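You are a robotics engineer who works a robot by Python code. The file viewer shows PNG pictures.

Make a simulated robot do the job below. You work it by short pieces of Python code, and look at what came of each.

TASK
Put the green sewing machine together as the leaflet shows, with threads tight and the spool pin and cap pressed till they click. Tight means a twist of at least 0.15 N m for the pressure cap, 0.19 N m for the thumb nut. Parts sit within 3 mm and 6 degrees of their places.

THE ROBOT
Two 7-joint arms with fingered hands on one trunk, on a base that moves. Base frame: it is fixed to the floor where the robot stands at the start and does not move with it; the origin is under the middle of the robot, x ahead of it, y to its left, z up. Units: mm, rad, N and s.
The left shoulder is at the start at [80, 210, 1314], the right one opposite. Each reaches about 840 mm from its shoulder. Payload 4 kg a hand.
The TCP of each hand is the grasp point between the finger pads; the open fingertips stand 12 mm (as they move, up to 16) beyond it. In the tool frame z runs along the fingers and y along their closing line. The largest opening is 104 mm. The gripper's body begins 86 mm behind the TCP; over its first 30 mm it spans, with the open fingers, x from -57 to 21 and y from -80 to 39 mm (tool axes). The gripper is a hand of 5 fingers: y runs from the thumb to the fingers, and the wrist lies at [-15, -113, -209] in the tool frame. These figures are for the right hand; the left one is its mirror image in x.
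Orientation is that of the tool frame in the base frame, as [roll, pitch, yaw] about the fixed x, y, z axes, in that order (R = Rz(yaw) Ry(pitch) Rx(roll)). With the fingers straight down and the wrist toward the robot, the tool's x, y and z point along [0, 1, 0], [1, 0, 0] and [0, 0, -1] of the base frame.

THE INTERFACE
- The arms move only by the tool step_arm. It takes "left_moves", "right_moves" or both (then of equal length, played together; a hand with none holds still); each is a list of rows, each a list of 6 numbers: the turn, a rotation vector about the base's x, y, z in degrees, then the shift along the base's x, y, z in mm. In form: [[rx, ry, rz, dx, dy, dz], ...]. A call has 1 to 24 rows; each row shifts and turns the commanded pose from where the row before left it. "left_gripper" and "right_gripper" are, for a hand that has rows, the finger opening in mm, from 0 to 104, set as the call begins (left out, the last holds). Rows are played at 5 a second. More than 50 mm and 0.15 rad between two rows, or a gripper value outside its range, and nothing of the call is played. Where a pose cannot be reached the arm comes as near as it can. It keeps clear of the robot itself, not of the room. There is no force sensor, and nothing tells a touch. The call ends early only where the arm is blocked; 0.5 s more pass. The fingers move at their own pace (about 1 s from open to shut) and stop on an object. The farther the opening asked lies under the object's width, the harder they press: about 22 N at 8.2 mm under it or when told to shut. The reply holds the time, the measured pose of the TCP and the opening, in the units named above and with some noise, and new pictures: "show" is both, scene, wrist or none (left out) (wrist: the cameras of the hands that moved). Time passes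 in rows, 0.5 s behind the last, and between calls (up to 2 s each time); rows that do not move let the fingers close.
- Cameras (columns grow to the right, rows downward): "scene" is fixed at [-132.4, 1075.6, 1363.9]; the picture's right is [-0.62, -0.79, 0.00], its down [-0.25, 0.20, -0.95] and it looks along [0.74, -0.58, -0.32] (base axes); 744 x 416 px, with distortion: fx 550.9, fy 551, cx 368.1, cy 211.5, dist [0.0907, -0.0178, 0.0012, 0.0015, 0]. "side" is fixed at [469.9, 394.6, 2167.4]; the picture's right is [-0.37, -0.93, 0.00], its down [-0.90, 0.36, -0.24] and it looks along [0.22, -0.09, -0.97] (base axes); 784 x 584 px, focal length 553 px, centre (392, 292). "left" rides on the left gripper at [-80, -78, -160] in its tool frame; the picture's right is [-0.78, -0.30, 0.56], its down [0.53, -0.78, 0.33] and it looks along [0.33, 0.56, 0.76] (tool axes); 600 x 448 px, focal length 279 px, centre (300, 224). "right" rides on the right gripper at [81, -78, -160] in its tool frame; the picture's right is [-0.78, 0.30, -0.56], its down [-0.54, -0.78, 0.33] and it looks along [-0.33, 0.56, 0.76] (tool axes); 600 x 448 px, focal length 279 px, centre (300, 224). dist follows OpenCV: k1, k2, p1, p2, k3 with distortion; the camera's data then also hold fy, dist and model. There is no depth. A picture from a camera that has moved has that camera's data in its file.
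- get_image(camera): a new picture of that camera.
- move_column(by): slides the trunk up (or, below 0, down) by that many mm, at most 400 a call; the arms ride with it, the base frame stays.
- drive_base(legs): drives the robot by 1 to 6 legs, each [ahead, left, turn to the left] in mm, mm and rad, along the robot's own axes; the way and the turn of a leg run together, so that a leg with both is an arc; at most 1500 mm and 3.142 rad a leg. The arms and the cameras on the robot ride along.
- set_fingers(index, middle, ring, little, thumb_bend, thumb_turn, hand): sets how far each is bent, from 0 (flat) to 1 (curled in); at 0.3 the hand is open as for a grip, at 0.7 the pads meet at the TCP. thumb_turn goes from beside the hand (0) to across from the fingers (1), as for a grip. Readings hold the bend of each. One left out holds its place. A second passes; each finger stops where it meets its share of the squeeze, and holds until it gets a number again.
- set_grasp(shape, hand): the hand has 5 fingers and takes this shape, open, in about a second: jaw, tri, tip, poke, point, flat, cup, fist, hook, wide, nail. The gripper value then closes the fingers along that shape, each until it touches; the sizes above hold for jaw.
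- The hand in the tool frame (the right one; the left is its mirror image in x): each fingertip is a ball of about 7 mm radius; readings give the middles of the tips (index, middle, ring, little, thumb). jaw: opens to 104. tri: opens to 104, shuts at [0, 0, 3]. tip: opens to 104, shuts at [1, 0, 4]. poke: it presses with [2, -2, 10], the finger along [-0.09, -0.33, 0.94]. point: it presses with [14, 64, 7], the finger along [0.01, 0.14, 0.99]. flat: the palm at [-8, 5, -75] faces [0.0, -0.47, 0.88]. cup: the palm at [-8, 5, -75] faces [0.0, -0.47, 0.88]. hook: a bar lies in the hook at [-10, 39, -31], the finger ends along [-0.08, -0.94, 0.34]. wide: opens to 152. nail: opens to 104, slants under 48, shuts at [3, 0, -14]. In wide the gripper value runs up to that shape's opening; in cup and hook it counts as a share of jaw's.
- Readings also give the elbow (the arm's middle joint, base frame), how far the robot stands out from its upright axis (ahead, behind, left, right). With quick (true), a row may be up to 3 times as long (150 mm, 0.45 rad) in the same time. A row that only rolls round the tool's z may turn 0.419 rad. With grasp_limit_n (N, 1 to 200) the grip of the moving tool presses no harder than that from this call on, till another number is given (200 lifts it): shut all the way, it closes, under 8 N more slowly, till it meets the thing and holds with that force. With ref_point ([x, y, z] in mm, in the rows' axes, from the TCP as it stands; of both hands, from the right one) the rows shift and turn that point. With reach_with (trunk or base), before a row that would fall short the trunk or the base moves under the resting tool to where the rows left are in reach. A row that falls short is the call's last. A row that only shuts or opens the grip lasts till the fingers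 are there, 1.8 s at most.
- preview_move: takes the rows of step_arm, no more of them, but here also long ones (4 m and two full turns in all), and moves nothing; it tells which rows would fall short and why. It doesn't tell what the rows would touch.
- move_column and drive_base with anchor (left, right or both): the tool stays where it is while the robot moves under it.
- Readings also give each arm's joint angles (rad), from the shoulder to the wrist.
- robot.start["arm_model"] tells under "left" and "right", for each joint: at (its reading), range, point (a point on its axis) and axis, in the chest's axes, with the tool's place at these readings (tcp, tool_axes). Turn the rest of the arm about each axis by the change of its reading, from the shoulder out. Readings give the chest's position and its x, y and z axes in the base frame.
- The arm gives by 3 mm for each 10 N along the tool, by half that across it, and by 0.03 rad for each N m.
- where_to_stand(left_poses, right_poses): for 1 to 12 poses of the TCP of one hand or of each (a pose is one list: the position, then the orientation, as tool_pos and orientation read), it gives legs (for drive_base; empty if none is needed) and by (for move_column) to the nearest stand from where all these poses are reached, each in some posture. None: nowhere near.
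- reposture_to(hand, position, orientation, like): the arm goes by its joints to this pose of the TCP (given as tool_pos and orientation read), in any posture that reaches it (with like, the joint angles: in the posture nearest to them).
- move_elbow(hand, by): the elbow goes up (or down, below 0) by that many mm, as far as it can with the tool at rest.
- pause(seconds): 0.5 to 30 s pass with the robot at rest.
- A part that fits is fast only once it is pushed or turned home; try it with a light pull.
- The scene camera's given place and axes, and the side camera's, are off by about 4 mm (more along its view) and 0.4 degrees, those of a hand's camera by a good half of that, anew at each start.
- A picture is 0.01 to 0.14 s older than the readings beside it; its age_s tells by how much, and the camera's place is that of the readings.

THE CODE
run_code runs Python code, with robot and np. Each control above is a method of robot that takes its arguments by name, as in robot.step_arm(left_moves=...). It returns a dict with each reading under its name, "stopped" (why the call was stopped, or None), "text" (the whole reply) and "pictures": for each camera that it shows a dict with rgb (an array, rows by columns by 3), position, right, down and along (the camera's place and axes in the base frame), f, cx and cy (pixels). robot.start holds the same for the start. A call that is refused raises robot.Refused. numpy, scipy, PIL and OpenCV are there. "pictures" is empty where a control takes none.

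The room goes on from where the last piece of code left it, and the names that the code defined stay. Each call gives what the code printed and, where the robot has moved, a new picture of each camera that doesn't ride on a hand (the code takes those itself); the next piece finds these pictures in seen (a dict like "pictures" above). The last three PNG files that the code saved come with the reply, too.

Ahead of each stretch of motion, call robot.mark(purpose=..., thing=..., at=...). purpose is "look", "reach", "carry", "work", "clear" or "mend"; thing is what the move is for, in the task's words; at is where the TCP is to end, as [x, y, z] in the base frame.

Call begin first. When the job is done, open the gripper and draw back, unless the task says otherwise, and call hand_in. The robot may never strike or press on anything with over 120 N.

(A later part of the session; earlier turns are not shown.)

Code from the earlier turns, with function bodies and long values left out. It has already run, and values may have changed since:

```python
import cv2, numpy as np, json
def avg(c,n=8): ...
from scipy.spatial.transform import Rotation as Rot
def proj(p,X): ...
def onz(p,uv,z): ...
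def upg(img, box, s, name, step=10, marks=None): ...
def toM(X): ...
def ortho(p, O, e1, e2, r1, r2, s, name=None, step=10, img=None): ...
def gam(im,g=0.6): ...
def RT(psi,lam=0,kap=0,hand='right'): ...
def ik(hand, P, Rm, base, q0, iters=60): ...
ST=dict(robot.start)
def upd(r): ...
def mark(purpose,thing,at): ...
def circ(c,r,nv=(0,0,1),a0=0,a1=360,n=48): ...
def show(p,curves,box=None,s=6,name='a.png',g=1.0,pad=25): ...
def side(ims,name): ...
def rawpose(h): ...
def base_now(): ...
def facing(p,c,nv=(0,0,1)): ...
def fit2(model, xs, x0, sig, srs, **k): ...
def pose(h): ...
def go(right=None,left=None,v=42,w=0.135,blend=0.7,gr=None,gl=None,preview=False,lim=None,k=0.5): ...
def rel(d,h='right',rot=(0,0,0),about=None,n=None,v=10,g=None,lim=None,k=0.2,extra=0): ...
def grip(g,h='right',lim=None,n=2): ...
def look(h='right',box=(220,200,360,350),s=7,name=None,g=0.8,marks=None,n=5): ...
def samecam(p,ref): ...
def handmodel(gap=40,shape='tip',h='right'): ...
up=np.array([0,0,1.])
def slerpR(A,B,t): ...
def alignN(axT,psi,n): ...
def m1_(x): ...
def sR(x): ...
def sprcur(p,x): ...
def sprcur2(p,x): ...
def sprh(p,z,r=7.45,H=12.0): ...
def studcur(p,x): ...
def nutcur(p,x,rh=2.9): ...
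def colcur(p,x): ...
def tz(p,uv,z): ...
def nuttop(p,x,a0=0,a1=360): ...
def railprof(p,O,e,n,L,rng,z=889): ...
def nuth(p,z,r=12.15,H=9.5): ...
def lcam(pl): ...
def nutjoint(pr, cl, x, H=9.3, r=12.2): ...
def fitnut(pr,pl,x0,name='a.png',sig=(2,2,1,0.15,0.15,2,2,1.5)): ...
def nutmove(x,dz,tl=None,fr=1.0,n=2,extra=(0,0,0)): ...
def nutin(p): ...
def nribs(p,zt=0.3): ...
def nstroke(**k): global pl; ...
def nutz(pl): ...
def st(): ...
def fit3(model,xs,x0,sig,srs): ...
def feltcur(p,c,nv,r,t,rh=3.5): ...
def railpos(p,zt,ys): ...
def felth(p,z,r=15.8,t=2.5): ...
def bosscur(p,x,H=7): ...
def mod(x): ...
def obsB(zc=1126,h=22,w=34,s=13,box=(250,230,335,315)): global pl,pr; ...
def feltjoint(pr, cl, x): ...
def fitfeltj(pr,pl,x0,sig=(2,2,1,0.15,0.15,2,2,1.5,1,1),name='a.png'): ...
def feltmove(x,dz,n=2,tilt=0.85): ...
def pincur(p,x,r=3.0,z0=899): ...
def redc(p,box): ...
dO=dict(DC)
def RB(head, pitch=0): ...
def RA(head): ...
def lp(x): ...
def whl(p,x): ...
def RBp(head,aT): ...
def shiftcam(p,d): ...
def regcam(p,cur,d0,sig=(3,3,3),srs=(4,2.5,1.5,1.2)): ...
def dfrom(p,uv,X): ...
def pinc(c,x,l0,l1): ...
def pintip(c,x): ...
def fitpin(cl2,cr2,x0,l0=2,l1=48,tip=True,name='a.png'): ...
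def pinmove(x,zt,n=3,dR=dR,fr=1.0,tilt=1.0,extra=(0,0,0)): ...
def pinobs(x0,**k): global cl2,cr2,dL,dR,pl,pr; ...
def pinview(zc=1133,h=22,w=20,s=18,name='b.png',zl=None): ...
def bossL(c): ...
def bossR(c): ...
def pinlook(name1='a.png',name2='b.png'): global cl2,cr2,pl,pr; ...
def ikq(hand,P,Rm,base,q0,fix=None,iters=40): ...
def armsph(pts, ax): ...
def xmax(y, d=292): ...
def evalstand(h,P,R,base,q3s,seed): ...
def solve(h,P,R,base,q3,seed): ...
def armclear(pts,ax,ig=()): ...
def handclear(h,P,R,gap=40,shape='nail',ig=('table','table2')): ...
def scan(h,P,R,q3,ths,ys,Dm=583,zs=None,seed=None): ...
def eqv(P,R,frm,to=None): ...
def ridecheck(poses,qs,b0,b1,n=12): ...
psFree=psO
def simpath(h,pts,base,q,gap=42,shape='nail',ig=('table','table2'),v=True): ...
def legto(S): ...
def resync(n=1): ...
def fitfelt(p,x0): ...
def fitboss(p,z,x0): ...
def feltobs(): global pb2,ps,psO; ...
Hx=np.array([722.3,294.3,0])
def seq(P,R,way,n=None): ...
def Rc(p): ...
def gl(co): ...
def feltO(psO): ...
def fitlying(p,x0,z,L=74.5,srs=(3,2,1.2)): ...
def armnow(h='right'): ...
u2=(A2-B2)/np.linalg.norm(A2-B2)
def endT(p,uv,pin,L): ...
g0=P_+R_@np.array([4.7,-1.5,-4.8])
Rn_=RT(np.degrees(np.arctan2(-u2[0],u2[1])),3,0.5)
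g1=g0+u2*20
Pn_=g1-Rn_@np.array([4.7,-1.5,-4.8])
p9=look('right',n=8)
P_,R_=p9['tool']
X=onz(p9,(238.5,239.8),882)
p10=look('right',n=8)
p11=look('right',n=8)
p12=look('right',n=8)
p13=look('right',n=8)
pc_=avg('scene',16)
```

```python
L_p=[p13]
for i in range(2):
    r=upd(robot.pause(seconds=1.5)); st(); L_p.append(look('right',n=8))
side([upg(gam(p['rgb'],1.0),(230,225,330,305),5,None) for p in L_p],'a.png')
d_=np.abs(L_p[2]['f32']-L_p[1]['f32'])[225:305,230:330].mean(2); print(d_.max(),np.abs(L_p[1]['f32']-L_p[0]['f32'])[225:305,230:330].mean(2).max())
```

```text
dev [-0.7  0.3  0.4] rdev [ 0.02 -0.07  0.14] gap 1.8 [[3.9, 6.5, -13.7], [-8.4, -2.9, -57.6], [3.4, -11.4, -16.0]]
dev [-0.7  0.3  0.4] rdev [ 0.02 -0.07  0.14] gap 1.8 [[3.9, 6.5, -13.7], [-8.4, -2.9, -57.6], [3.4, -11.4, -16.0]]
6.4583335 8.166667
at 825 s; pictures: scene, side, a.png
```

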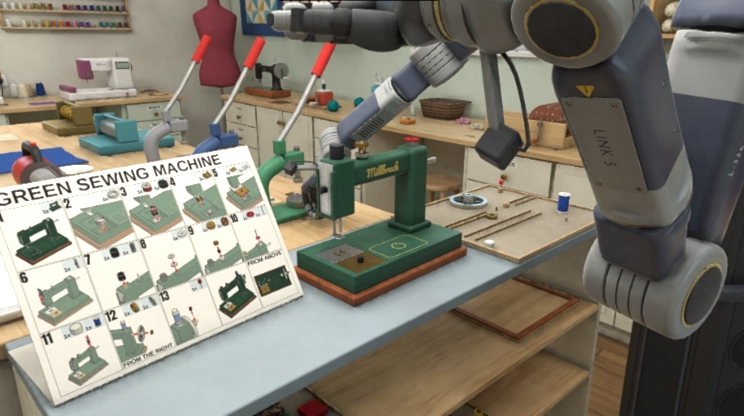

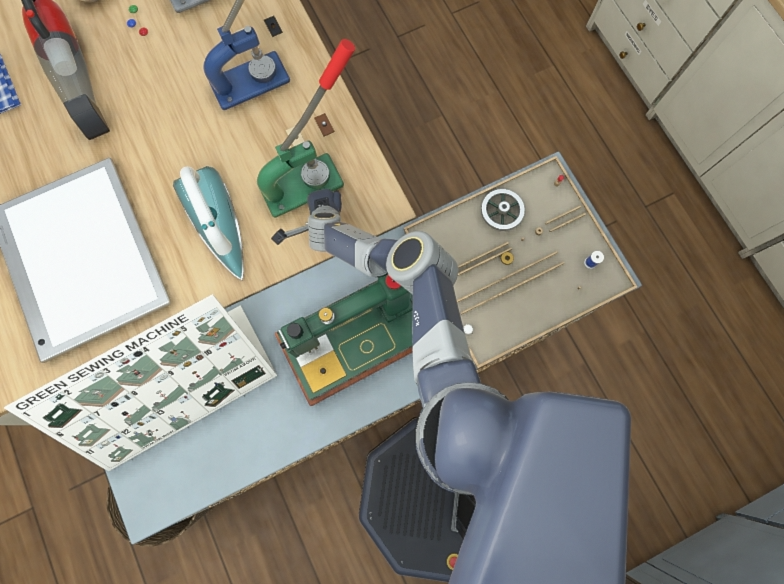

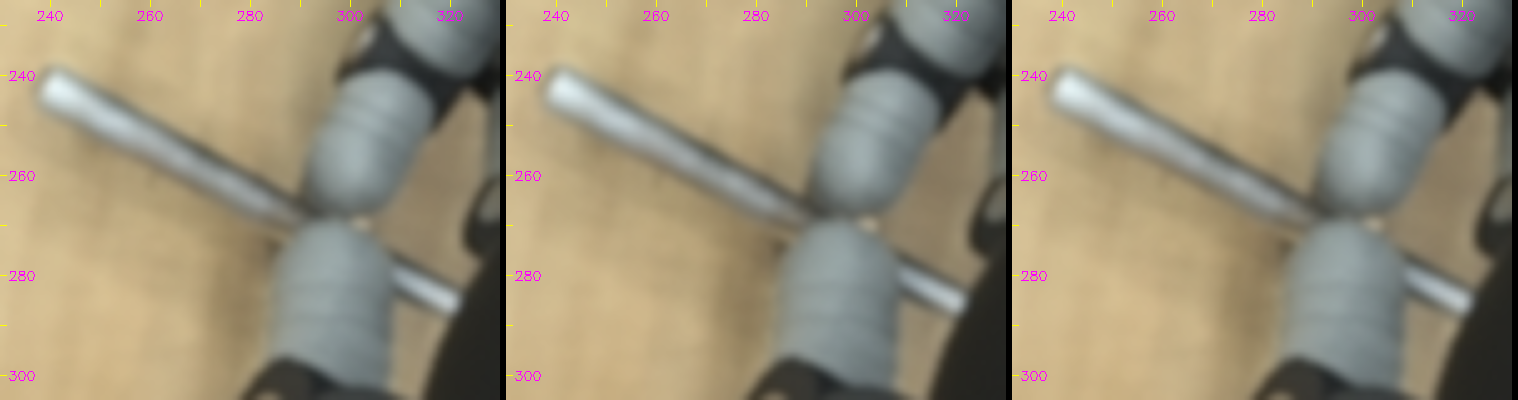

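```python
P_,R_=pose('right'); bB=base_now()
Hov=(np.array([945,375,1045.]),RT(-5,2,0))
ptsU=seq(P_,R_,[(P_+[-3,0,40],R_,25),Hov]); qU=simpath('right',ptsU,bB,ST['right_joint angles'],gap=3)
def ridesim(q,P,R,b0,b1,h='right',n=8):
    for t in np.linspace(0,1,n):
        q,e,_=ik(h,P,R,tuple(np.array(b0)*(1-t)+np.array(b1)*t),q)
    return q
for th,xy in ((25,(180,215)),(20,(175,230)),(25,(160,230))):
    Cq=(*xy,np.radians(th),bB[3]); Cq2=(*xy,np.radians(th),1314.); print('---',Cq)
    Pq,Rq=eqv(*Hov,bB,Cq); print(Pq.round()); ridecheck({'right':Hov,'left':rawpose('left')},{'right':qU,'left':ST['left_joint angles']},bB,Cq)
    q=ridesim(qU,Pq,Rq,Cq,Cq2); print(q.round(2))
    for hr in (90,105):
        RR=RA(hr); PRh=Hx+[0,0,1205]-RR@[4,-1.5,-7.7]
        qr=simpath('right',seq(Pq,Rq,[(Pq*0.6+PRh*0.4+[0,-30,40],slerpR(Rq,RR,0.5)),(PRh-RR@[0,0,70]+[0,0,10],RR),(PRh,RR)]),Cq2,q,gap=3)
    Pl0,Rl0=eqv(*rawpose('left'),bB,Cq2)
    for hl in (-25,-15,-5):
        RL=RA(hl); PLh=Hx+[0,0,1235]-RL@[0,0,4]
        ql=simpath('left',seq(Pl0,Rl0,[(PLh-RL@[0,0,60],RL),(PLh,RL),(Hx+[0,0,1168]-RL@[0,0,4],RL)]),Cq2,ST['left_joint angles'],gap=20,shape='tri')
```

```text
arm (45.0, 'fore', 'boss', 0) hand (29.0, 'others', 'pressbase', 0) ikerr 0.0002 margin 0.36 q [ 1.51  1.45 -2.1   1.3   0.82 -0.82  1.44] elb [ 683.  166. 1408.]
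--- (180, 215, np.float64(0.4363323129985824), 1433.5)
[ 805. -195. 1045.]
{}
[ 1.57  1.71 -1.96  1.46  1.09 -0.95  1.29]
arm (94.3, 'j7', 'pillar', 15) hand (22.5, 'others', 'boss', 15) ikerr 0.0002 margin 0.01 q [ 1.42  1.09 -1.81  1.97  2.48  0.12  0.13] elb [ 475. -176. 1181.]
arm (87.0, 'j7', 'shaft', 16) hand (22.5, 'others', 'boss', 16) ikerr 0.0001 margin 0.02 q [ 1.38  0.87 -1.51  1.77  2.11 -0.48  0.4 ] elb [ 460. -138. 1120.]
arm (43.3, 'j7', 'nut', 10) hand (30.4, 'thumb', 'boss', 10) ikerr 0.0001 margin 0.28 q [-0.29  0.57 -0.05  1.39  1.45 -1.21 -2.73] elb [ 308.  462. 1051.]
arm (67.0, 'j7', 'nut', 10) hand (30.4, 'thumb', 'boss', 10) ikerr 0.0001 margin 0.39 q [-0.32  0.47 -0.09  1.54  1.31 -1.   -2.61] elb [ 282.  455. 1038.]
arm (88.5, 'j7', 'arm', 10) hand (30.4, 'thumb', 'boss', 10) ikerr 0.0001 margin 0.37 q [-0.36  0.4  -0.15  1.64  1.1  -0.78 -2.44] elb [ 262.  450. 1030.]
--- (175, 230, np.float64(0.3490658503988659), 1433.5)
[ 762. -233. 1045.]
{}
[ 1.57  1.71 -1.96  1.46  1.09 -0.95  1.29]
arm (94.3, 'j7', 'pillar', 16) hand (22.5, 'others', 'boss', 16) ikerr 0.0001 margin 0.01 q [ 1.28  1.15 -1.8   1.9   2.11  0.12  0.56] elb [ 471. -173. 1197.]
arm (87.0, 'j7', 'shaft', 16) hand (22.5, 'others', 'boss', 16) ikerr 0.0001 margin 0.06 q [ 1.24  0.88 -1.45  1.7   2.15 -0.51  0.36] elb [ 453. -131. 1122.]
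arm (43.3, 'j7', 'nut', 9) hand (30.4, 'thumb', 'boss', 9) ikerr 0.0001 margin 0.31 q [-0.25  0.52 -0.03  1.46  1.41 -1.19 -2.7 ] elb [ 311.  469. 1045.]
arm (67.0, 'j7', 'nut', 10) hand (30.4, 'thumb', 'boss', 10) ikerr 0.0001 margin 0.39 q [-0.29  0.43 -0.07  1.6   1.26 -0.97 -2.58] elb [ 285.  463. 1033.]
arm (88.5, 'j7', 'arm', 10) hand (30.4, 'thumb', 'boss', 10) ikerr 0.0001 margin 0.36 q [-0.33  0.36 -0.13  1.7   1.03 -0.75 -2.4 ] elb [ 265.  460. 1026.]
--- (160, 230, np.float64(0.4363323129985824), 1433.5)
[ 785. -180. 1045.]
{}
[ 1.57  1.71 -1.96  1.46  1.09 -0.95  1.29]
arm (94.3, 'j7', 'pillar', 15) hand (22.5, 'others', 'boss', 15) ikerr 0.0001 margin 0.02 q [ 1.44  1.09 -1.76  1.9   2.41  0.03  0.21] elb [ 450. -162. 1178.]
arm (87.0, 'j7', 'shaft', 16) hand (22.5, 'others', 'boss', 16) ikerr 0.0001 margin 0.04 q [ 1.36  0.88 -1.45  1.69  2.17 -0.55  0.34] elb [ 444. -122. 1121.]
arm (43.3, 'j7', 'nut', 11) hand (30.4, 'thumb', 'boss', 11) ikerr 0.0001 margin 0.25 q [-0.32  0.62 -0.06  1.3   1.45 -1.16 -2.75] elb [ 303.  474. 1060.]
arm (67.0, 'j7', 'nut', 11) hand (30.4, 'thumb', 'boss', 11) ikerr 0.0001 margin 0.37 q [-0.36  0.53 -0.1   1.45  1.31 -0.95 -2.63] elb [ 278.  467. 1046.]
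arm (88.5, 'j7', 'arm', 11) hand (30.4, 'thumb', 'boss', 11) ikerr 0.0001 margin 0.37 q [-0.39  0.46 -0.16  1.56  1.09 -0.73 -2.44] elb [ 260.  463. 1037.]
at 825 s; pictures: none, as the robot has not moved
```

```python
def simq(h,pts,base,q):
    Q=[]
    for P,R in pts:
        q,e,_=ik(h,P,R,base,q); Q.append(q)
    Q=np.array(Q); print('  max step',np.abs(np.diff(Q,axis=0)).max(0).round(2),'q1max',Q[:,0].max().round(2),'q6',Q[:,5].min().round(2),Q[:,5].max().round(2))
Cq=(170,205,np.radians(24),bB[3]); Cq2=(*Cq[:3],1314.)
Pq,Rq=eqv(*Hov,bB,Cq); print(Pq.round()); q0_=ridesim(qU,Pq,Rq,Cq,Cq2)
for hr in (105,120,135):
  for q3 in (None,-1.2):
    q=q0_ if q3 is None else ikq('right',Pq,Rq,Cq2,q0_,q3)[0]
    RR=RA(hr); PRh=Hx+[0,0,1205]-RR@[4,-1.5,-7.7]
    w_=[(np.array([810,-20,1100.]),slerpR(Rq,RR,0.35)),(PRh-RR@[0,0,80]+[0,0,5],slerpR(Rq,RR,0.93)),(PRh,RR)]
    pp=seq(Pq,Rq,w_); print(hr,q3,len(pp)); qr=simpath('right',pp,Cq2,q,gap=3); simq('right',pp,Cq2,q)
def handdist(hA,PA,RA_,gA,sA,hB,PB,RB_,gB,sB):
    A=handmodel(gA,sA,hA); B=handmodel(gB,sB,hB); out=[]
    for ka,va in A.items():
        Xa=PA+va[:,:3]@RA_.T
        for kb,vb in B.items():
            Xb=PB+vb[:,:3]@RB_.T; d=(np.linalg.norm(Xa[:,None]-Xb[None],axis=2)-va[:,3,None]-vb[None,:,3]).min(); out.append((round(float(d),1),ka,kb))
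    return sorted(out)[:4]
RL=RA(-15)
for hr in (105,120,135):
    RR=RA(hr); PRh=Hx+[0,0,1205]-RR@[4,-1.5,-7.7]
    for g in (6,16):
        PLh=Hx+[0,0,1205+43-6-11]-RL@[0,0,4]; print(hr,g,handdist('right',PRh,RR,g-3,'nail','left',PLh,RL,g,'tri'))
print(ST['left_fingertips'])
```

```text
[ 788. -216. 1045.]
105 None 17
arm (87.0, 'j7', 'shaft', 16) hand (22.5, 'others', 'boss', 16) ikerr 0.0001 margin 0.24 q [ 1.28  0.83 -1.42  1.72  2.01 -0.51  0.45] elb [ 458. -133. 1110.]
  max step [0.08 0.09 0.06 0.04 0.09 0.06 0.08] q1max 1.63 q6 -0.94 -0.51
105 -1.2 17
arm (87.0, 'j7', 'shaft', 16) hand (22.5, 'others', 'boss', 16) ikerr 0.0001 margin 0.29 q [ 1.01  0.47 -0.87  1.72  1.57 -0.89  0.58] elb [ 425.  -37. 1042.]
  max step [0.07 0.05 0.05 0.04 0.09 0.09 0.05] q1max 1.57 q6 -1.46 -0.89
120 None 17
arm (85.3, 'j7', 'shaft', 16) hand (22.5, 'others', 'boss', 16) ikerr 0.0001 margin 0.27 q [ 1.12  0.9  -1.28  1.47  2.29 -0.85  0.22] elb [ 495. -118. 1124.]
  max step [0.08 0.07 0.06 0.04 0.12 0.05 0.08] q1max 1.59 q6 -0.95 -0.85
120 -1.2 17
arm (85.3, 'j7', 'shaft', 16) hand (22.5, 'others', 'boss', 16) ikerr 0.0 margin 0.3 q [ 0.87  0.62 -0.74  1.47  1.83 -1.14  0.4 ] elb [ 471.  -37. 1063.]
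  max step [0.08 0.06 0.05 0.04 0.11 0.06 0.06] q1max 1.57 q6 -1.48 -1.14
135 None 18
arm (86.6, 'j7', 'shaft', 17) hand (22.5, 'others', 'boss', 17) ikerr 0.0001 margin 0.28 q [ 0.94  1.02 -1.22  1.19  2.46 -1.17  0.09] elb [ 538.  -95. 1151.]
  max step [0.09 0.07 0.06 0.08 0.14 0.05 0.11] q1max 1.58 q6 -1.26 -0.92
135 -1.2 18
arm (86.6, 'j7', 'shaft', 17) hand (22.5, 'others', 'boss', 17) ikerr 0.0001 margin 0.3 q [ 0.72  0.78 -0.65  1.19  1.98 -1.4   0.27] elb [ 517.  -25. 1091.]
  max step [0.09 0.08 0.05 0.08 0.12 0.04 0.06] q1max 1.57 q6 -1.52 -1.4
105 6 [(3.9, 'thumb', 'index'), (14.2, 'index', 'thumb'), (15.5, 'index', 'index'), (16.1, 'thumb', 'thumb')]
105 16 [(2.2, 'thumb', 'index'), (16.1, 'thumb', 'others'), (17.1, 'index', 'thumb'), (20.8, 'index', 'index')]
120 6 [(7.3, 'thumb', 'index'), (13.1, 'index', 'thumb'), (16.2, 'thumb', 'thumb'), (16.5, 'index', 'index')]
120 16 [(5.6, 'thumb', 'index'), (15.0, 'index', 'thumb'), (17.8, 'thumb', 'others'), (22.0, 'thumb', 'thumb')]
135 6 [(9.2, 'thumb', 'index'), (12.0, 'index', 'thumb'), (16.2, 'thumb', 'thumb'), (17.4, 'index', 'index')]
135 16 [(8.3, 'thumb', 'index'), (13.1, 'index', 'thumb'), (19.9, 'thumb', 'others'), (22.2, 'thumb', 'thumb')]
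[[-8.5, 21.9, 4.1], [7.9, 21.3, 4.1], [24.8, -7.1, -55.6], [36.4, -8.6, -62.3], [-0.4, -23.6, 3.0]]
at 825 s; pictures: none, as the robot has not moved
```

```python
mark('mend','spool pin',Hov[0])
P_,R_=pose('right')
r=go(right=[(P_+[-3,0,40],R_,20),Hov],v=28,blend=1.0); st(); armnow()
p14=look('right',n=8); side([upg(gam(p['rgb'],1.0),(230,225,330,305),6,None) for p in (L_p[-1],p14)],'a.png')
ridecheck({'right':rawpose('right'),'left':rawpose('left')},{'right':ST['right_joint angles'],'left':ST['left_joint angles']},base_now(),Cq)
L=legto(Cq); print(L)
# arc of the base against the table edge
x0,y0,t0,_=base_now()
for s in np.linspace(0.1,1,10):
    t=L[2]*s; V=np.array([[np.sin(t),-(1-np.cos(t))],[1-np.cos(t),np.sin(t)]])/t; d=Rot.from_euler('z',t0).apply(np.r_[V@np.array(L[:2])*s,0]); a,b_,_=toM(np.array([x0,y0,0])+d); print(round((-105-0.039*a)-b_),end=' ')
```

```text
right n 9 at [ 944.5  374.2 1044.3] err [-0.5 -0.8 -0.7] [-0.02  0.15 -0.26] gap 2.3 q [ 1.52  1.46 -2.09  1.32  0.82 -0.83  1.44] elb [ 682.  164. 1409.]
dev [-0.3 -0.4 -0.3] rdev [-0.01  0.08 -0.13] gap 2.3 [[4.0, 5.0, -14.2], [-8.4, -2.9, -57.6], [3.6, -11.4, -16.2]]
(101.4, 'j6', 'nut') [200.4, 347.3, 1431.0]
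{}
[-116.37754510589382, -85.54188656356197, -0.6391209795213609]
299 300 302 304 308 312 318 324 331 338
at 827 s; pictures: scene, side, a.png
```

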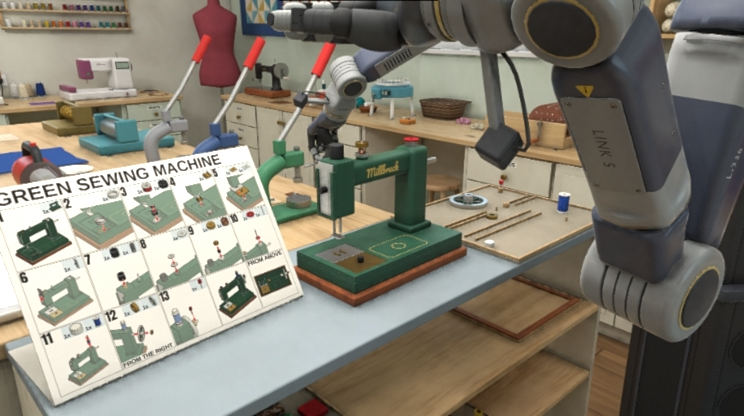

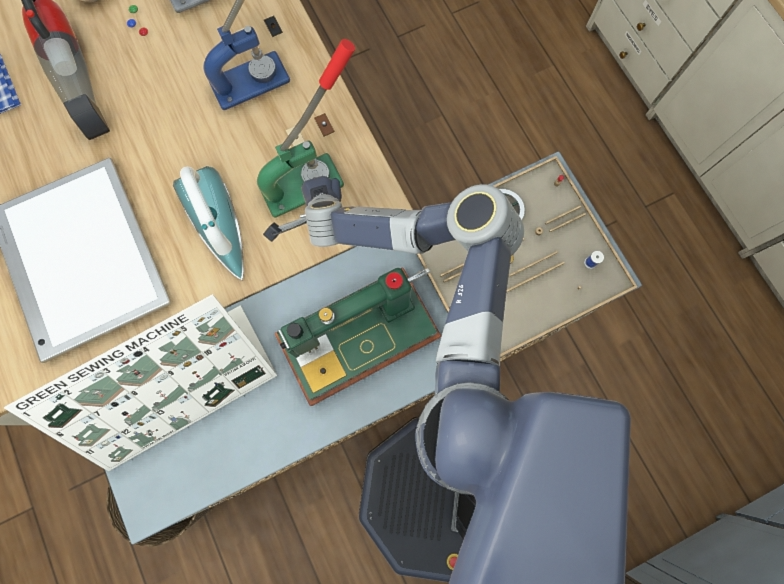

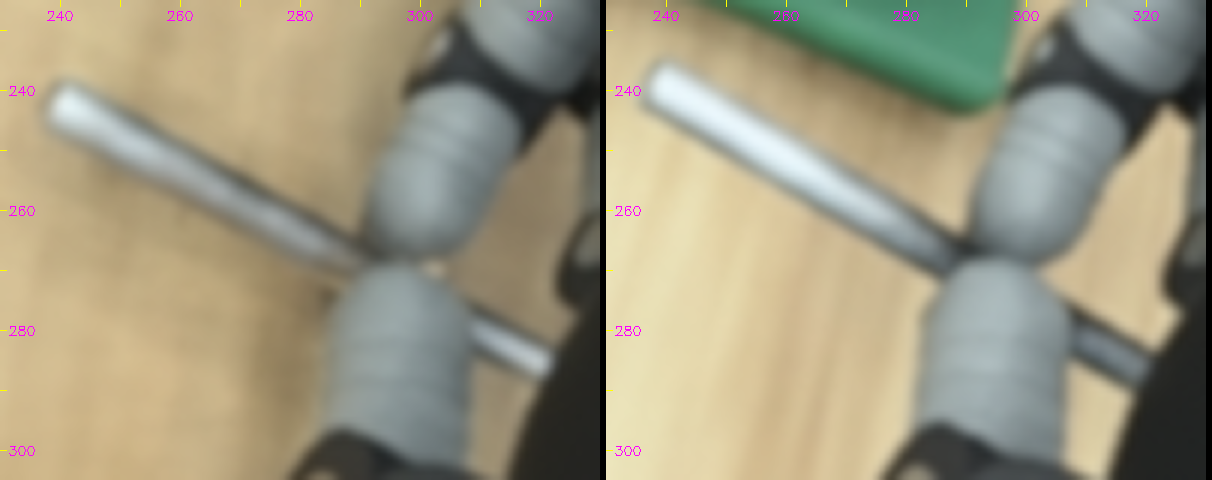

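```python
mark('mend','spool pin',Pq)
r=upd(robot.drive_base(legs=[L])); print(ST['robot x, y, heading'],ST['chest position'],ST['right_tool_pos']); resync(); st()
p15=look('right',n=8); side([upg(gam(p['rgb'],1.0),(230,225,330,305),6,None) for p in (p14,p15)],'a.png')
```

```text
[169.4, 204.0, 0.426] [173.8, 205.1, 1430.3] [789.3, -212.7, 1045.5]
dev [0. 0. 0.] rdev [0. 0. 0.] gap 1.6 [[4.0, 5.0, -14.2], [-8.4, -2.9, -57.6], [3.1, -9.8, -15.5]]
at 829 s; pictures: scene, side, a.png
```

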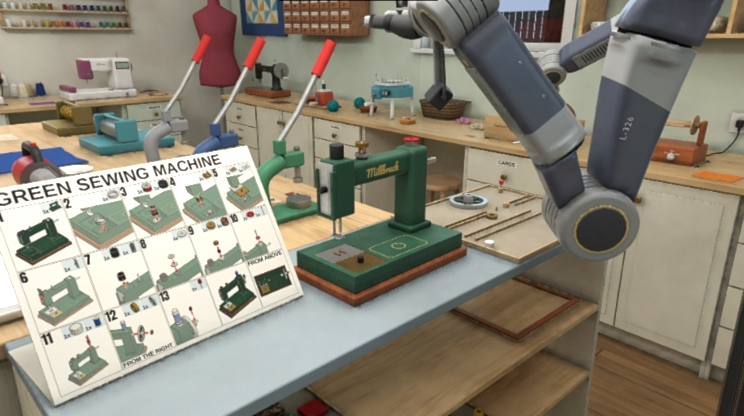

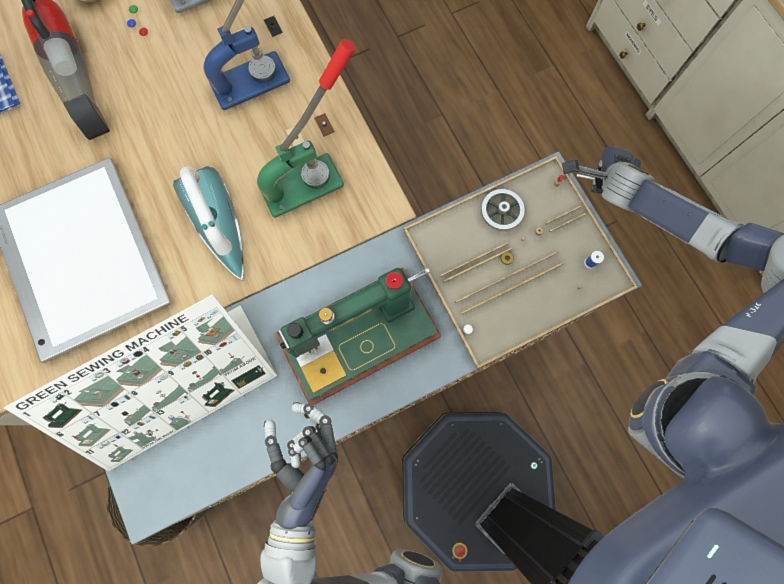

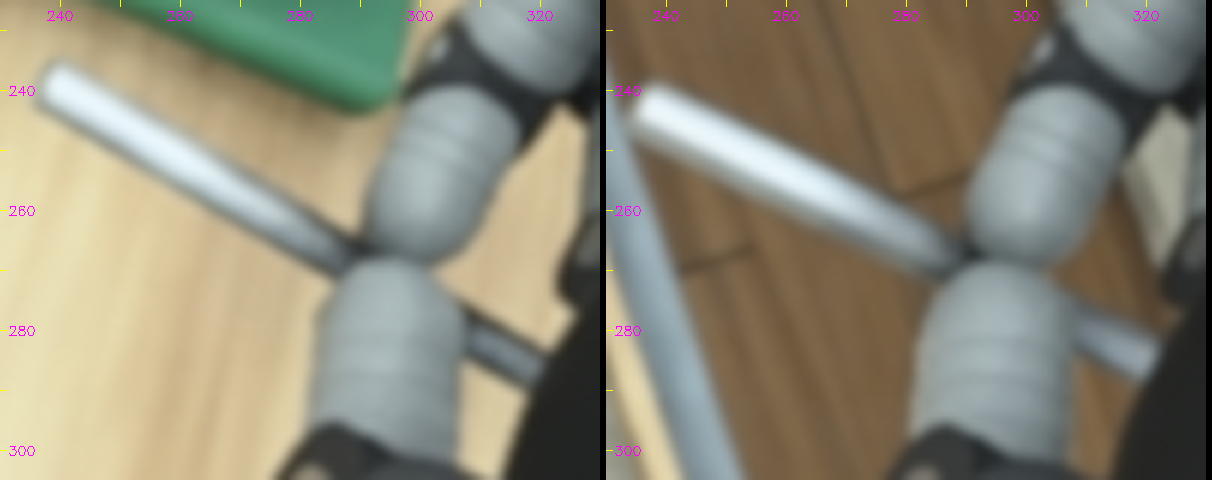

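```python
p=p15; print(proj(p,np.array([[732.7,-1.3,893]])))
psiC=-20; RC=RT(psiC); COL=np.array([731.0,-0.8,893.0])
gC=COL-10.5*RC[:,0]; PC=gC-RC@np.array([4.7,-1.5,-4.8]); print(gC,PC)
P_,R_=pose('right')
wayC=[(np.array([760,-110,975.]),slerpR(R_,RC,0.6)),(PC+[0,0,32],RC,25),(PC+[0,0,16],RC,12)]
pp=seq(P_,R_,wayC+[(PC,RC)]); q=simpath('right',pp,base_now(),ST['right_joint angles'],gap=3,ig=('table','collar')); simq('right',pp,base_now(),ST['right_joint angles'])
_=go(right=wayC+[(PC-[0,0,12],RC)],preview=True)
ortho(psFree,np.array([732.7,-1.3,889]),np.array([0,-1.,0]),np.array([1.,0,0]),(-70,70),(-60,60),7,'a.png')
```

```text
[[-109.11   498.971]]
[727.409 -10.667 893.   ] [727.211 -15.596 888.2  ]
arm (112.5, 'j7', 'table', 10) hand (15.6, 'others', 'peg', 10) ikerr 0.0 margin 0.3 q [ 1.39  1.   -2.27  1.36  0.13 -0.81  1.77] elb [ 465. -176. 1280.]
  max step [0.02 0.06 0.03 0.05 0.11 0.03 0.06] q1max 1.51 q6 -0.86 -0.8
12 every row is in reach
right
at 829 s; pictures: scene, side, a.png
```

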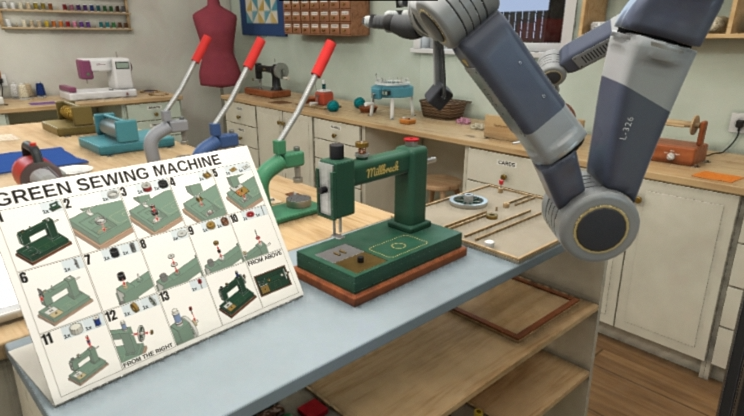

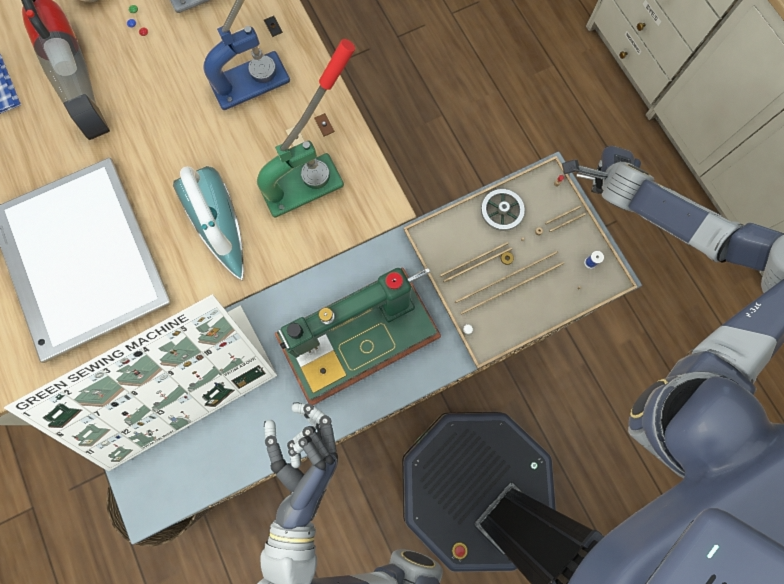

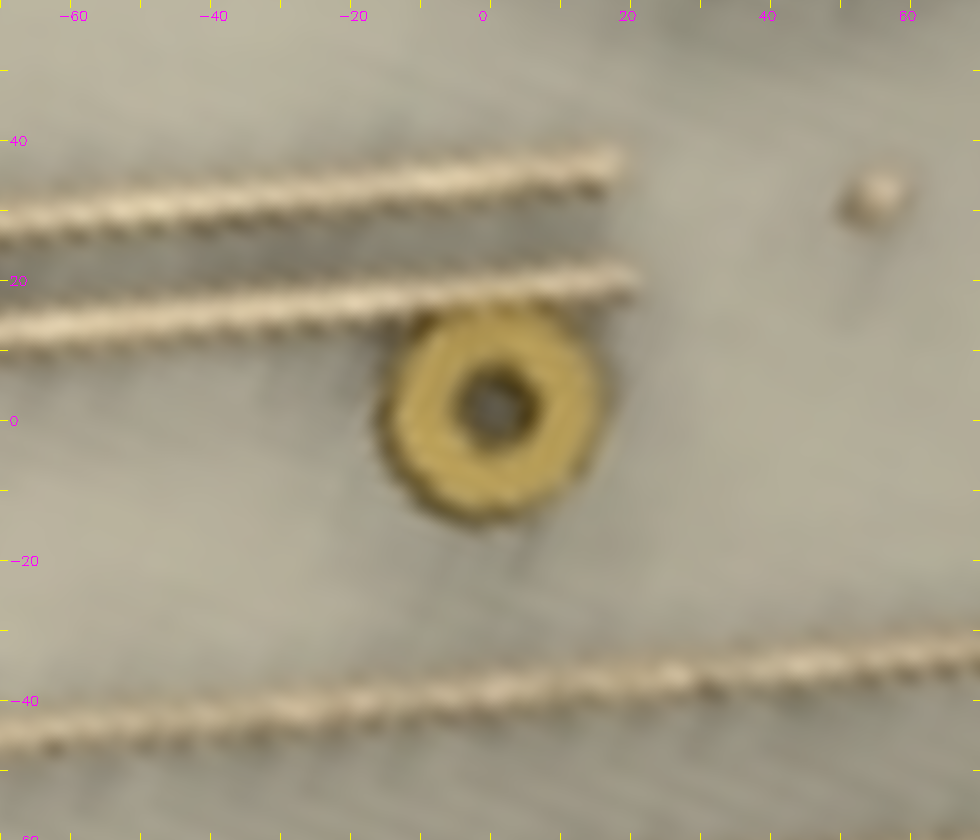

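```python
mark('mend','spool pin',PC)
r=go(right=wayC,v=30,blend=1.0,k=0.7); st()
pc1=look('right',n=10); upg(gam(pc1['rgb'],1.0),(215,205,345,325),7,'a.png',marks=proj(pc1,circ(COL,14.5)[0]))
```

```text
right n 13 at [728.1 -13.7 904.1] err [ 0.9  1.9 -0.1] [ 0.14 -0.17 -0.21] gap 1.6 q [ 1.43  1.03 -2.25  1.44  0.14 -0.84  1.74] elb [ 461. -184. 1284.]
dev [ 0.3  0.6 -0. ] rdev [ 0.04 -0.05 -0.06] gap 1.6 [[4.0, 5.0, -14.2], [-8.4, -2.9, -57.6], [3.1, -9.8, -15.5]]
at 833 s; pictures: scene, side, a.png
```

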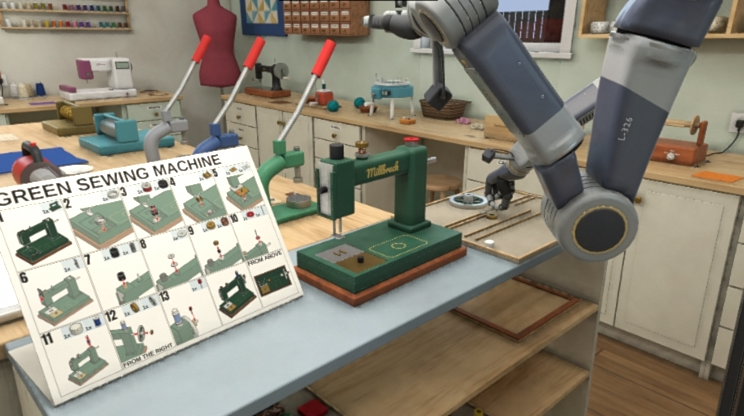

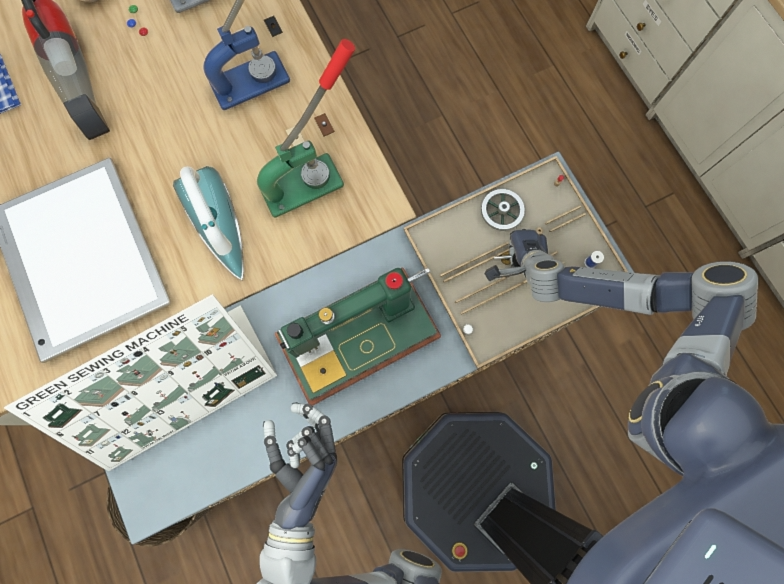

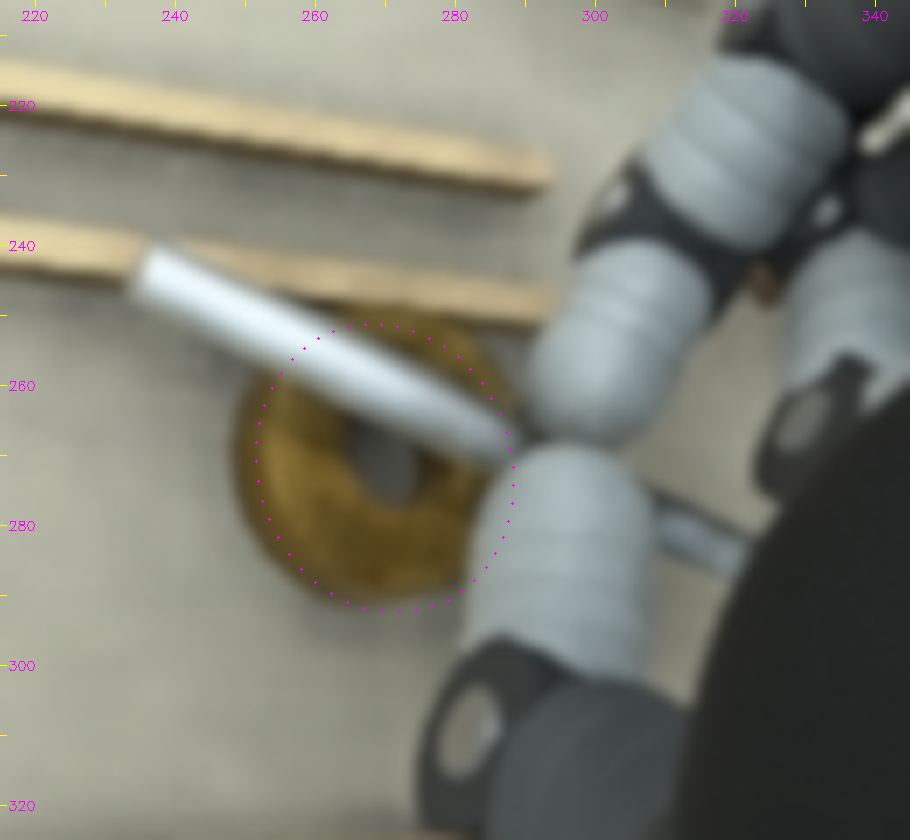

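```python
def colcur(p,x,zf=884):
    c=np.r_[x[:2],zf]; f=facing(p,c); t=c+x[2]*up
    return [circ(c,x[3],(0,0,1),f-55,f+60,16),circ(t,x[3],(0,0,1),f+120,f+150,5),circ(t,x[3],(0,0,1),f+205,f+235,5),circ(t,x[4],(0,0,1),f-10,f+70,8),circ(c,x[4],(0,0,1),f+120,f+165,6)]
x0=np.r_[onz(pc1,(270.3,269.2),890)[:2],6,14.5,6.3]
xc=fit2(lambda x:[(pc1,e) for e in colcur(pc1,x)],x0,x0,[2,2,2,0.5,0.5],(2,1.5,1.2)); print(xc.round(2),fit2.info)
show(pc1,colcur(pc1,xc),s=14,pad=8,g=0.7)
P_,R_=pose('right'); print(((np.r_[xc[:2],884+xc[2]]-P_)@R_).round(1))
for z in (-5,-3,0): print(tz(pc1,(235.3,243.3),z))
print(tz(pc1,(287,267.8),-6.6),tz(pc1,(320,284.3),-8))
```

```text
[733.42  -2.47   7.61  15.02   6.09] (34, 0.08)
[13.   1.2 12.6]
[48.3 -4.9 -5. ]
[47.9 -3.9 -3. ]
[47.3 -2.5  0. ]
[11.  -1.6 -6.6] [-16.   0.  -8.]
at 833 s; pictures: a.png
```

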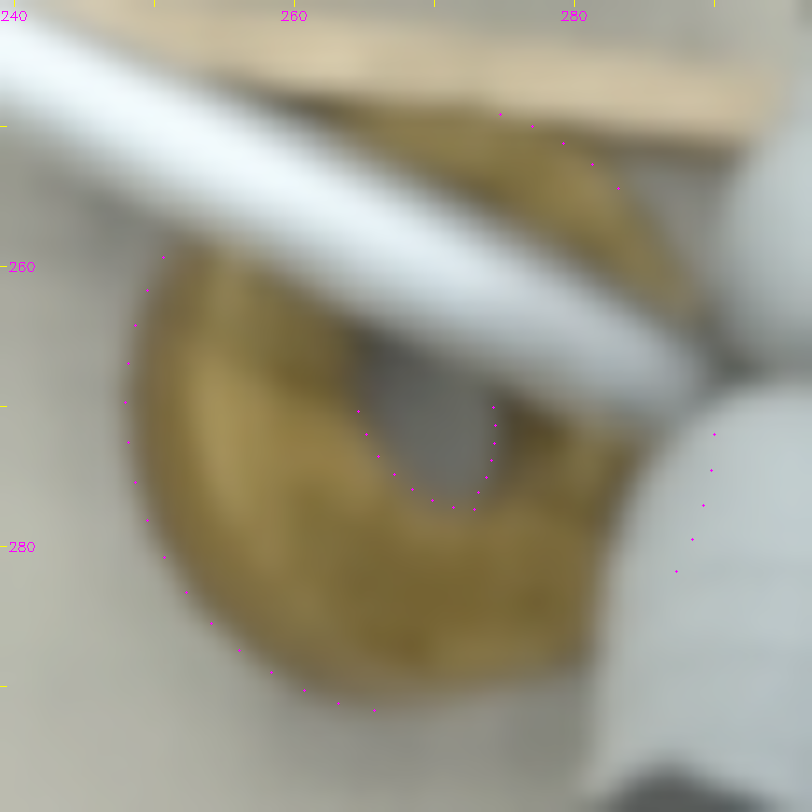

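```python
P_,R_=pose('right'); d=R_@np.array([-3.5,3.2,0])
rot=Rot.from_matrix(RT(psiC,3,0)@R_.T).as_rotvec(degrees=True)
r=rel(d+[0,0,-14.5],rot=rot,about=R_@np.array([4.7,-1.5,-4]),n=4,k=0); st()
pc2=look('right',n=10); upg(gam(pc2['rgb'],0.8),(215,205,345,325),7,'a.png')
```

```text
est [729.6 -18.9 889.9] dev [-1.4 -0.3  0.8] [-0.05 -0.07  0.1 ] gap 1.6
dev [-1.4 -0.3  0.8] rdev [-0.05 -0.07  0.1 ] gap 1.6 [[4.0, 5.0, -14.2], [-8.4, -2.9, -57.6], [3.1, -9.8, -15.5]]
at 834 s; pictures: scene, side, a.png
```

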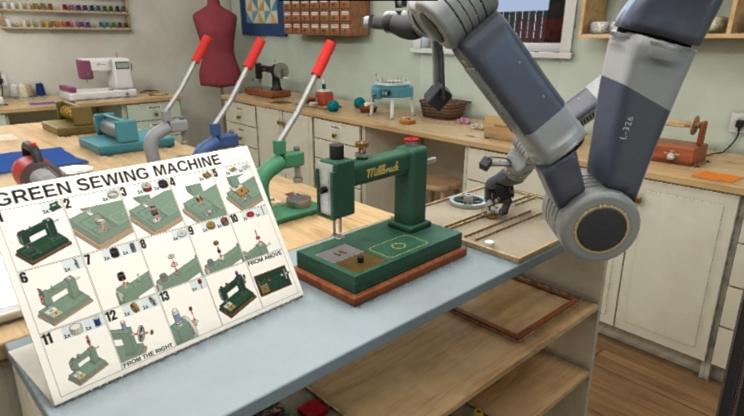

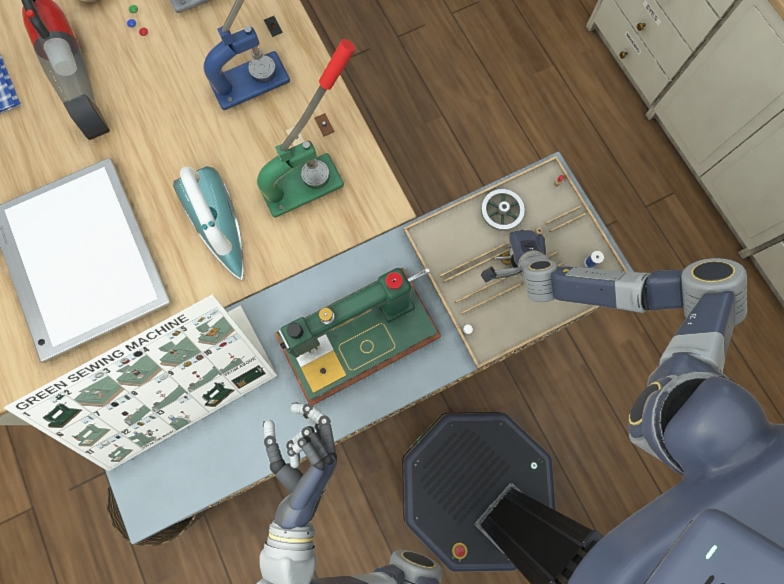

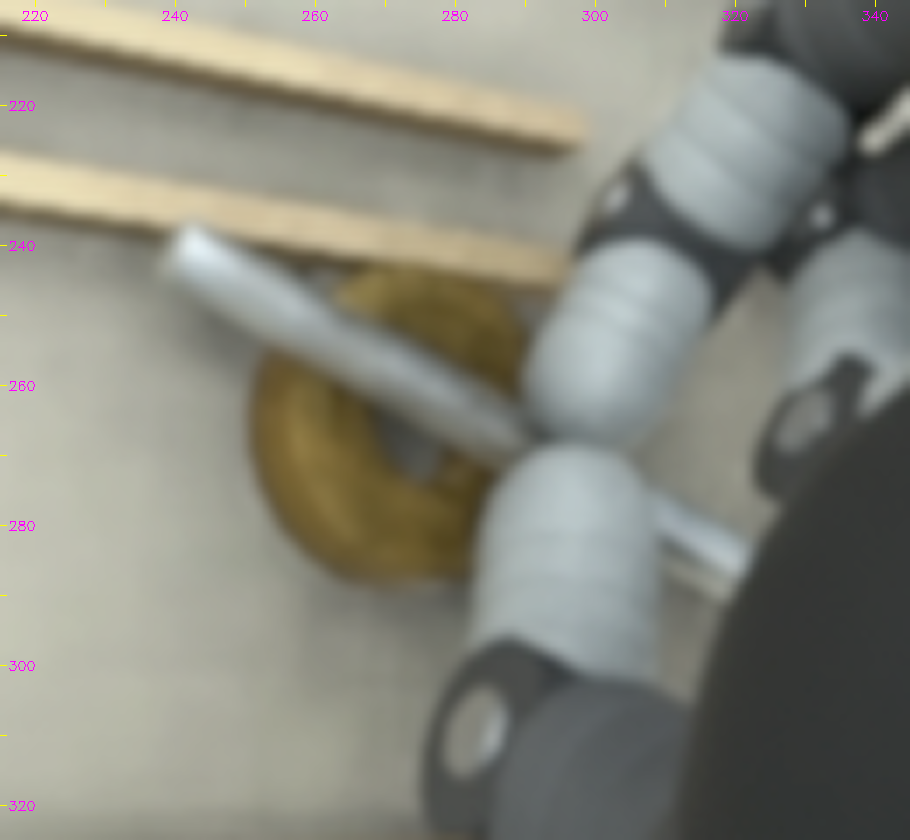

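```python
r=rel([0,0,-1.2],n=1,k=0); st()
pc3=look('right',n=8)
r=grip(13,n=3); 
pc4=look('right',n=8); side([upg(gam(p['rgb'],0.8),(225,215,335,315),7,None) for p in (pc3,pc4)],'a.png')
```

```text
est [729.6 -18.9 888.7] dev [-1.5 -0.5  1.6] [-0.05 -0.09  0.1 ] gap 1.9
dev [-1.5 -0.5  1.6] rdev [-0.05 -0.09  0.1 ] gap 1.9 [[4.0, 5.0, -14.2], [-8.4, -2.9, -57.6], [3.1, -9.8, -15.5]]
gap 11.6 tips [3.4, 11.1, -13.7] [1.9, -14.3, -15.4] dev [-1.1 -0.3 -0.2]
at 836 s; pictures: scene, side, a.png
```

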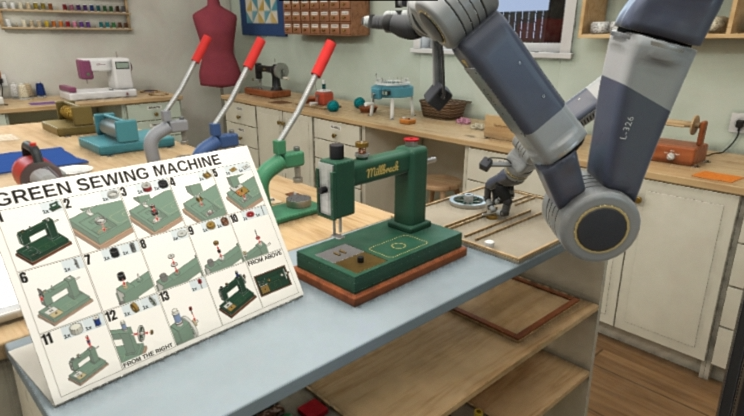

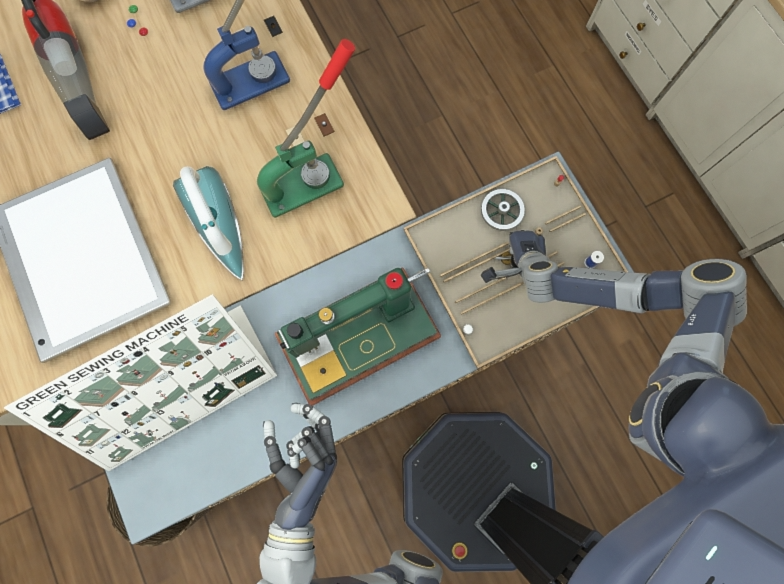

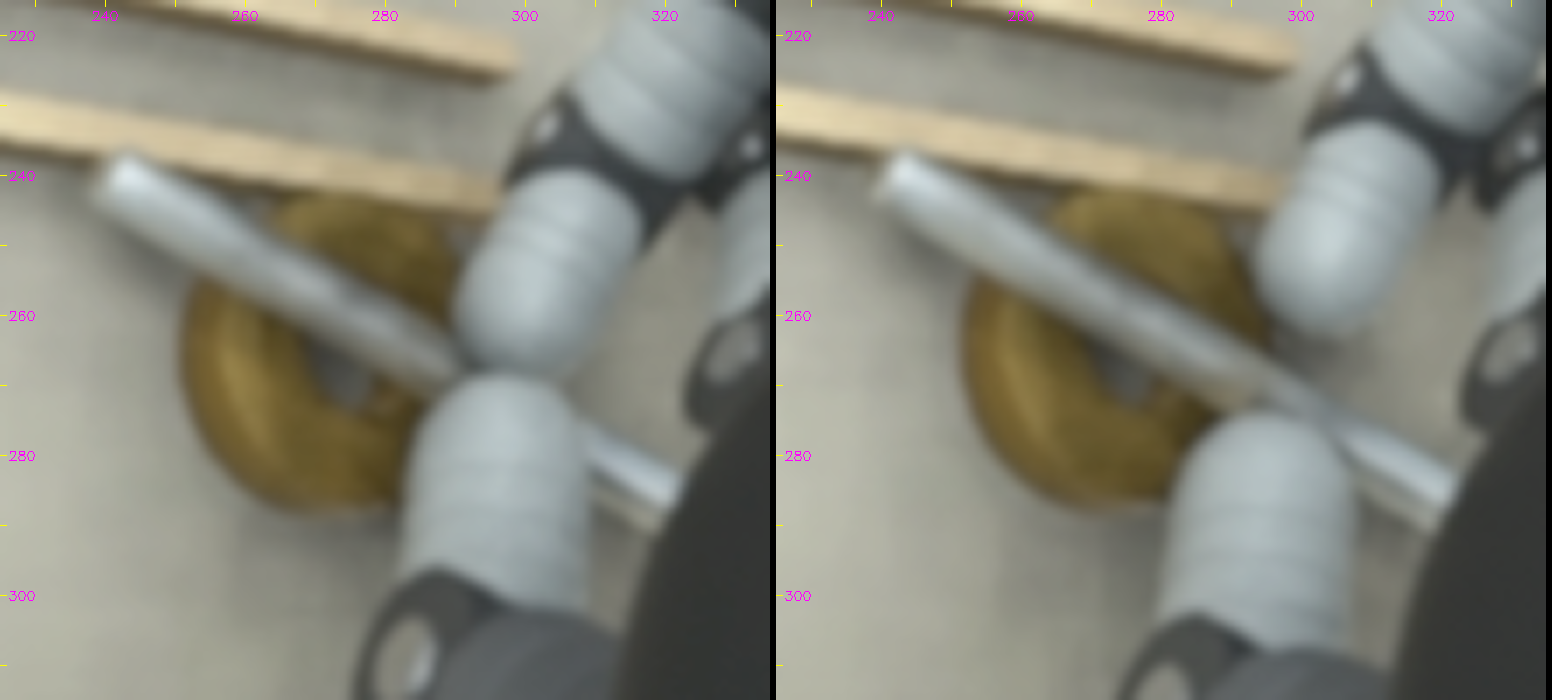

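```python
P_,R_=pose('right'); mark('mend','spool pin',P_+[-5,-14,-5])
r=go(right=[(P_+[0,0,12],R_,8),(P_+[-3,-8,42],RT(psiC),20)],gr=20,k=0.7)
pd0=look('right',n=8)
r=upd(robot.set_grasp(shape='tri',hand='right')); 
pd1=look('right',n=10); ps=avg('side',16); psO=samecam(ps,dO); psO['f']=dO['f']
upg(gam(pd1['rgb'],0.8),(200,215,330,325),8,'a.png'); print(ST['right_fingertips'])
```

```text
right n 5 at [725.7 -26.5 930.4] err [-0.8  0.4 -0.3] [-0.23  0.14  0.09] gap 20.6 q [ 1.46  1.11 -2.26  1.52  0.2  -0.86  1.71] elb [ 458. -195. 1313.]
[[8.0, 56.5, 4.2], [-9.3, 53.1, 5.5], [-24.1, -6.9, -55.4], [-35.9, -8.1, -62.2], [1.2, -56.6, 2.5]]
at 838 s; pictures: scene, side, a.png
```

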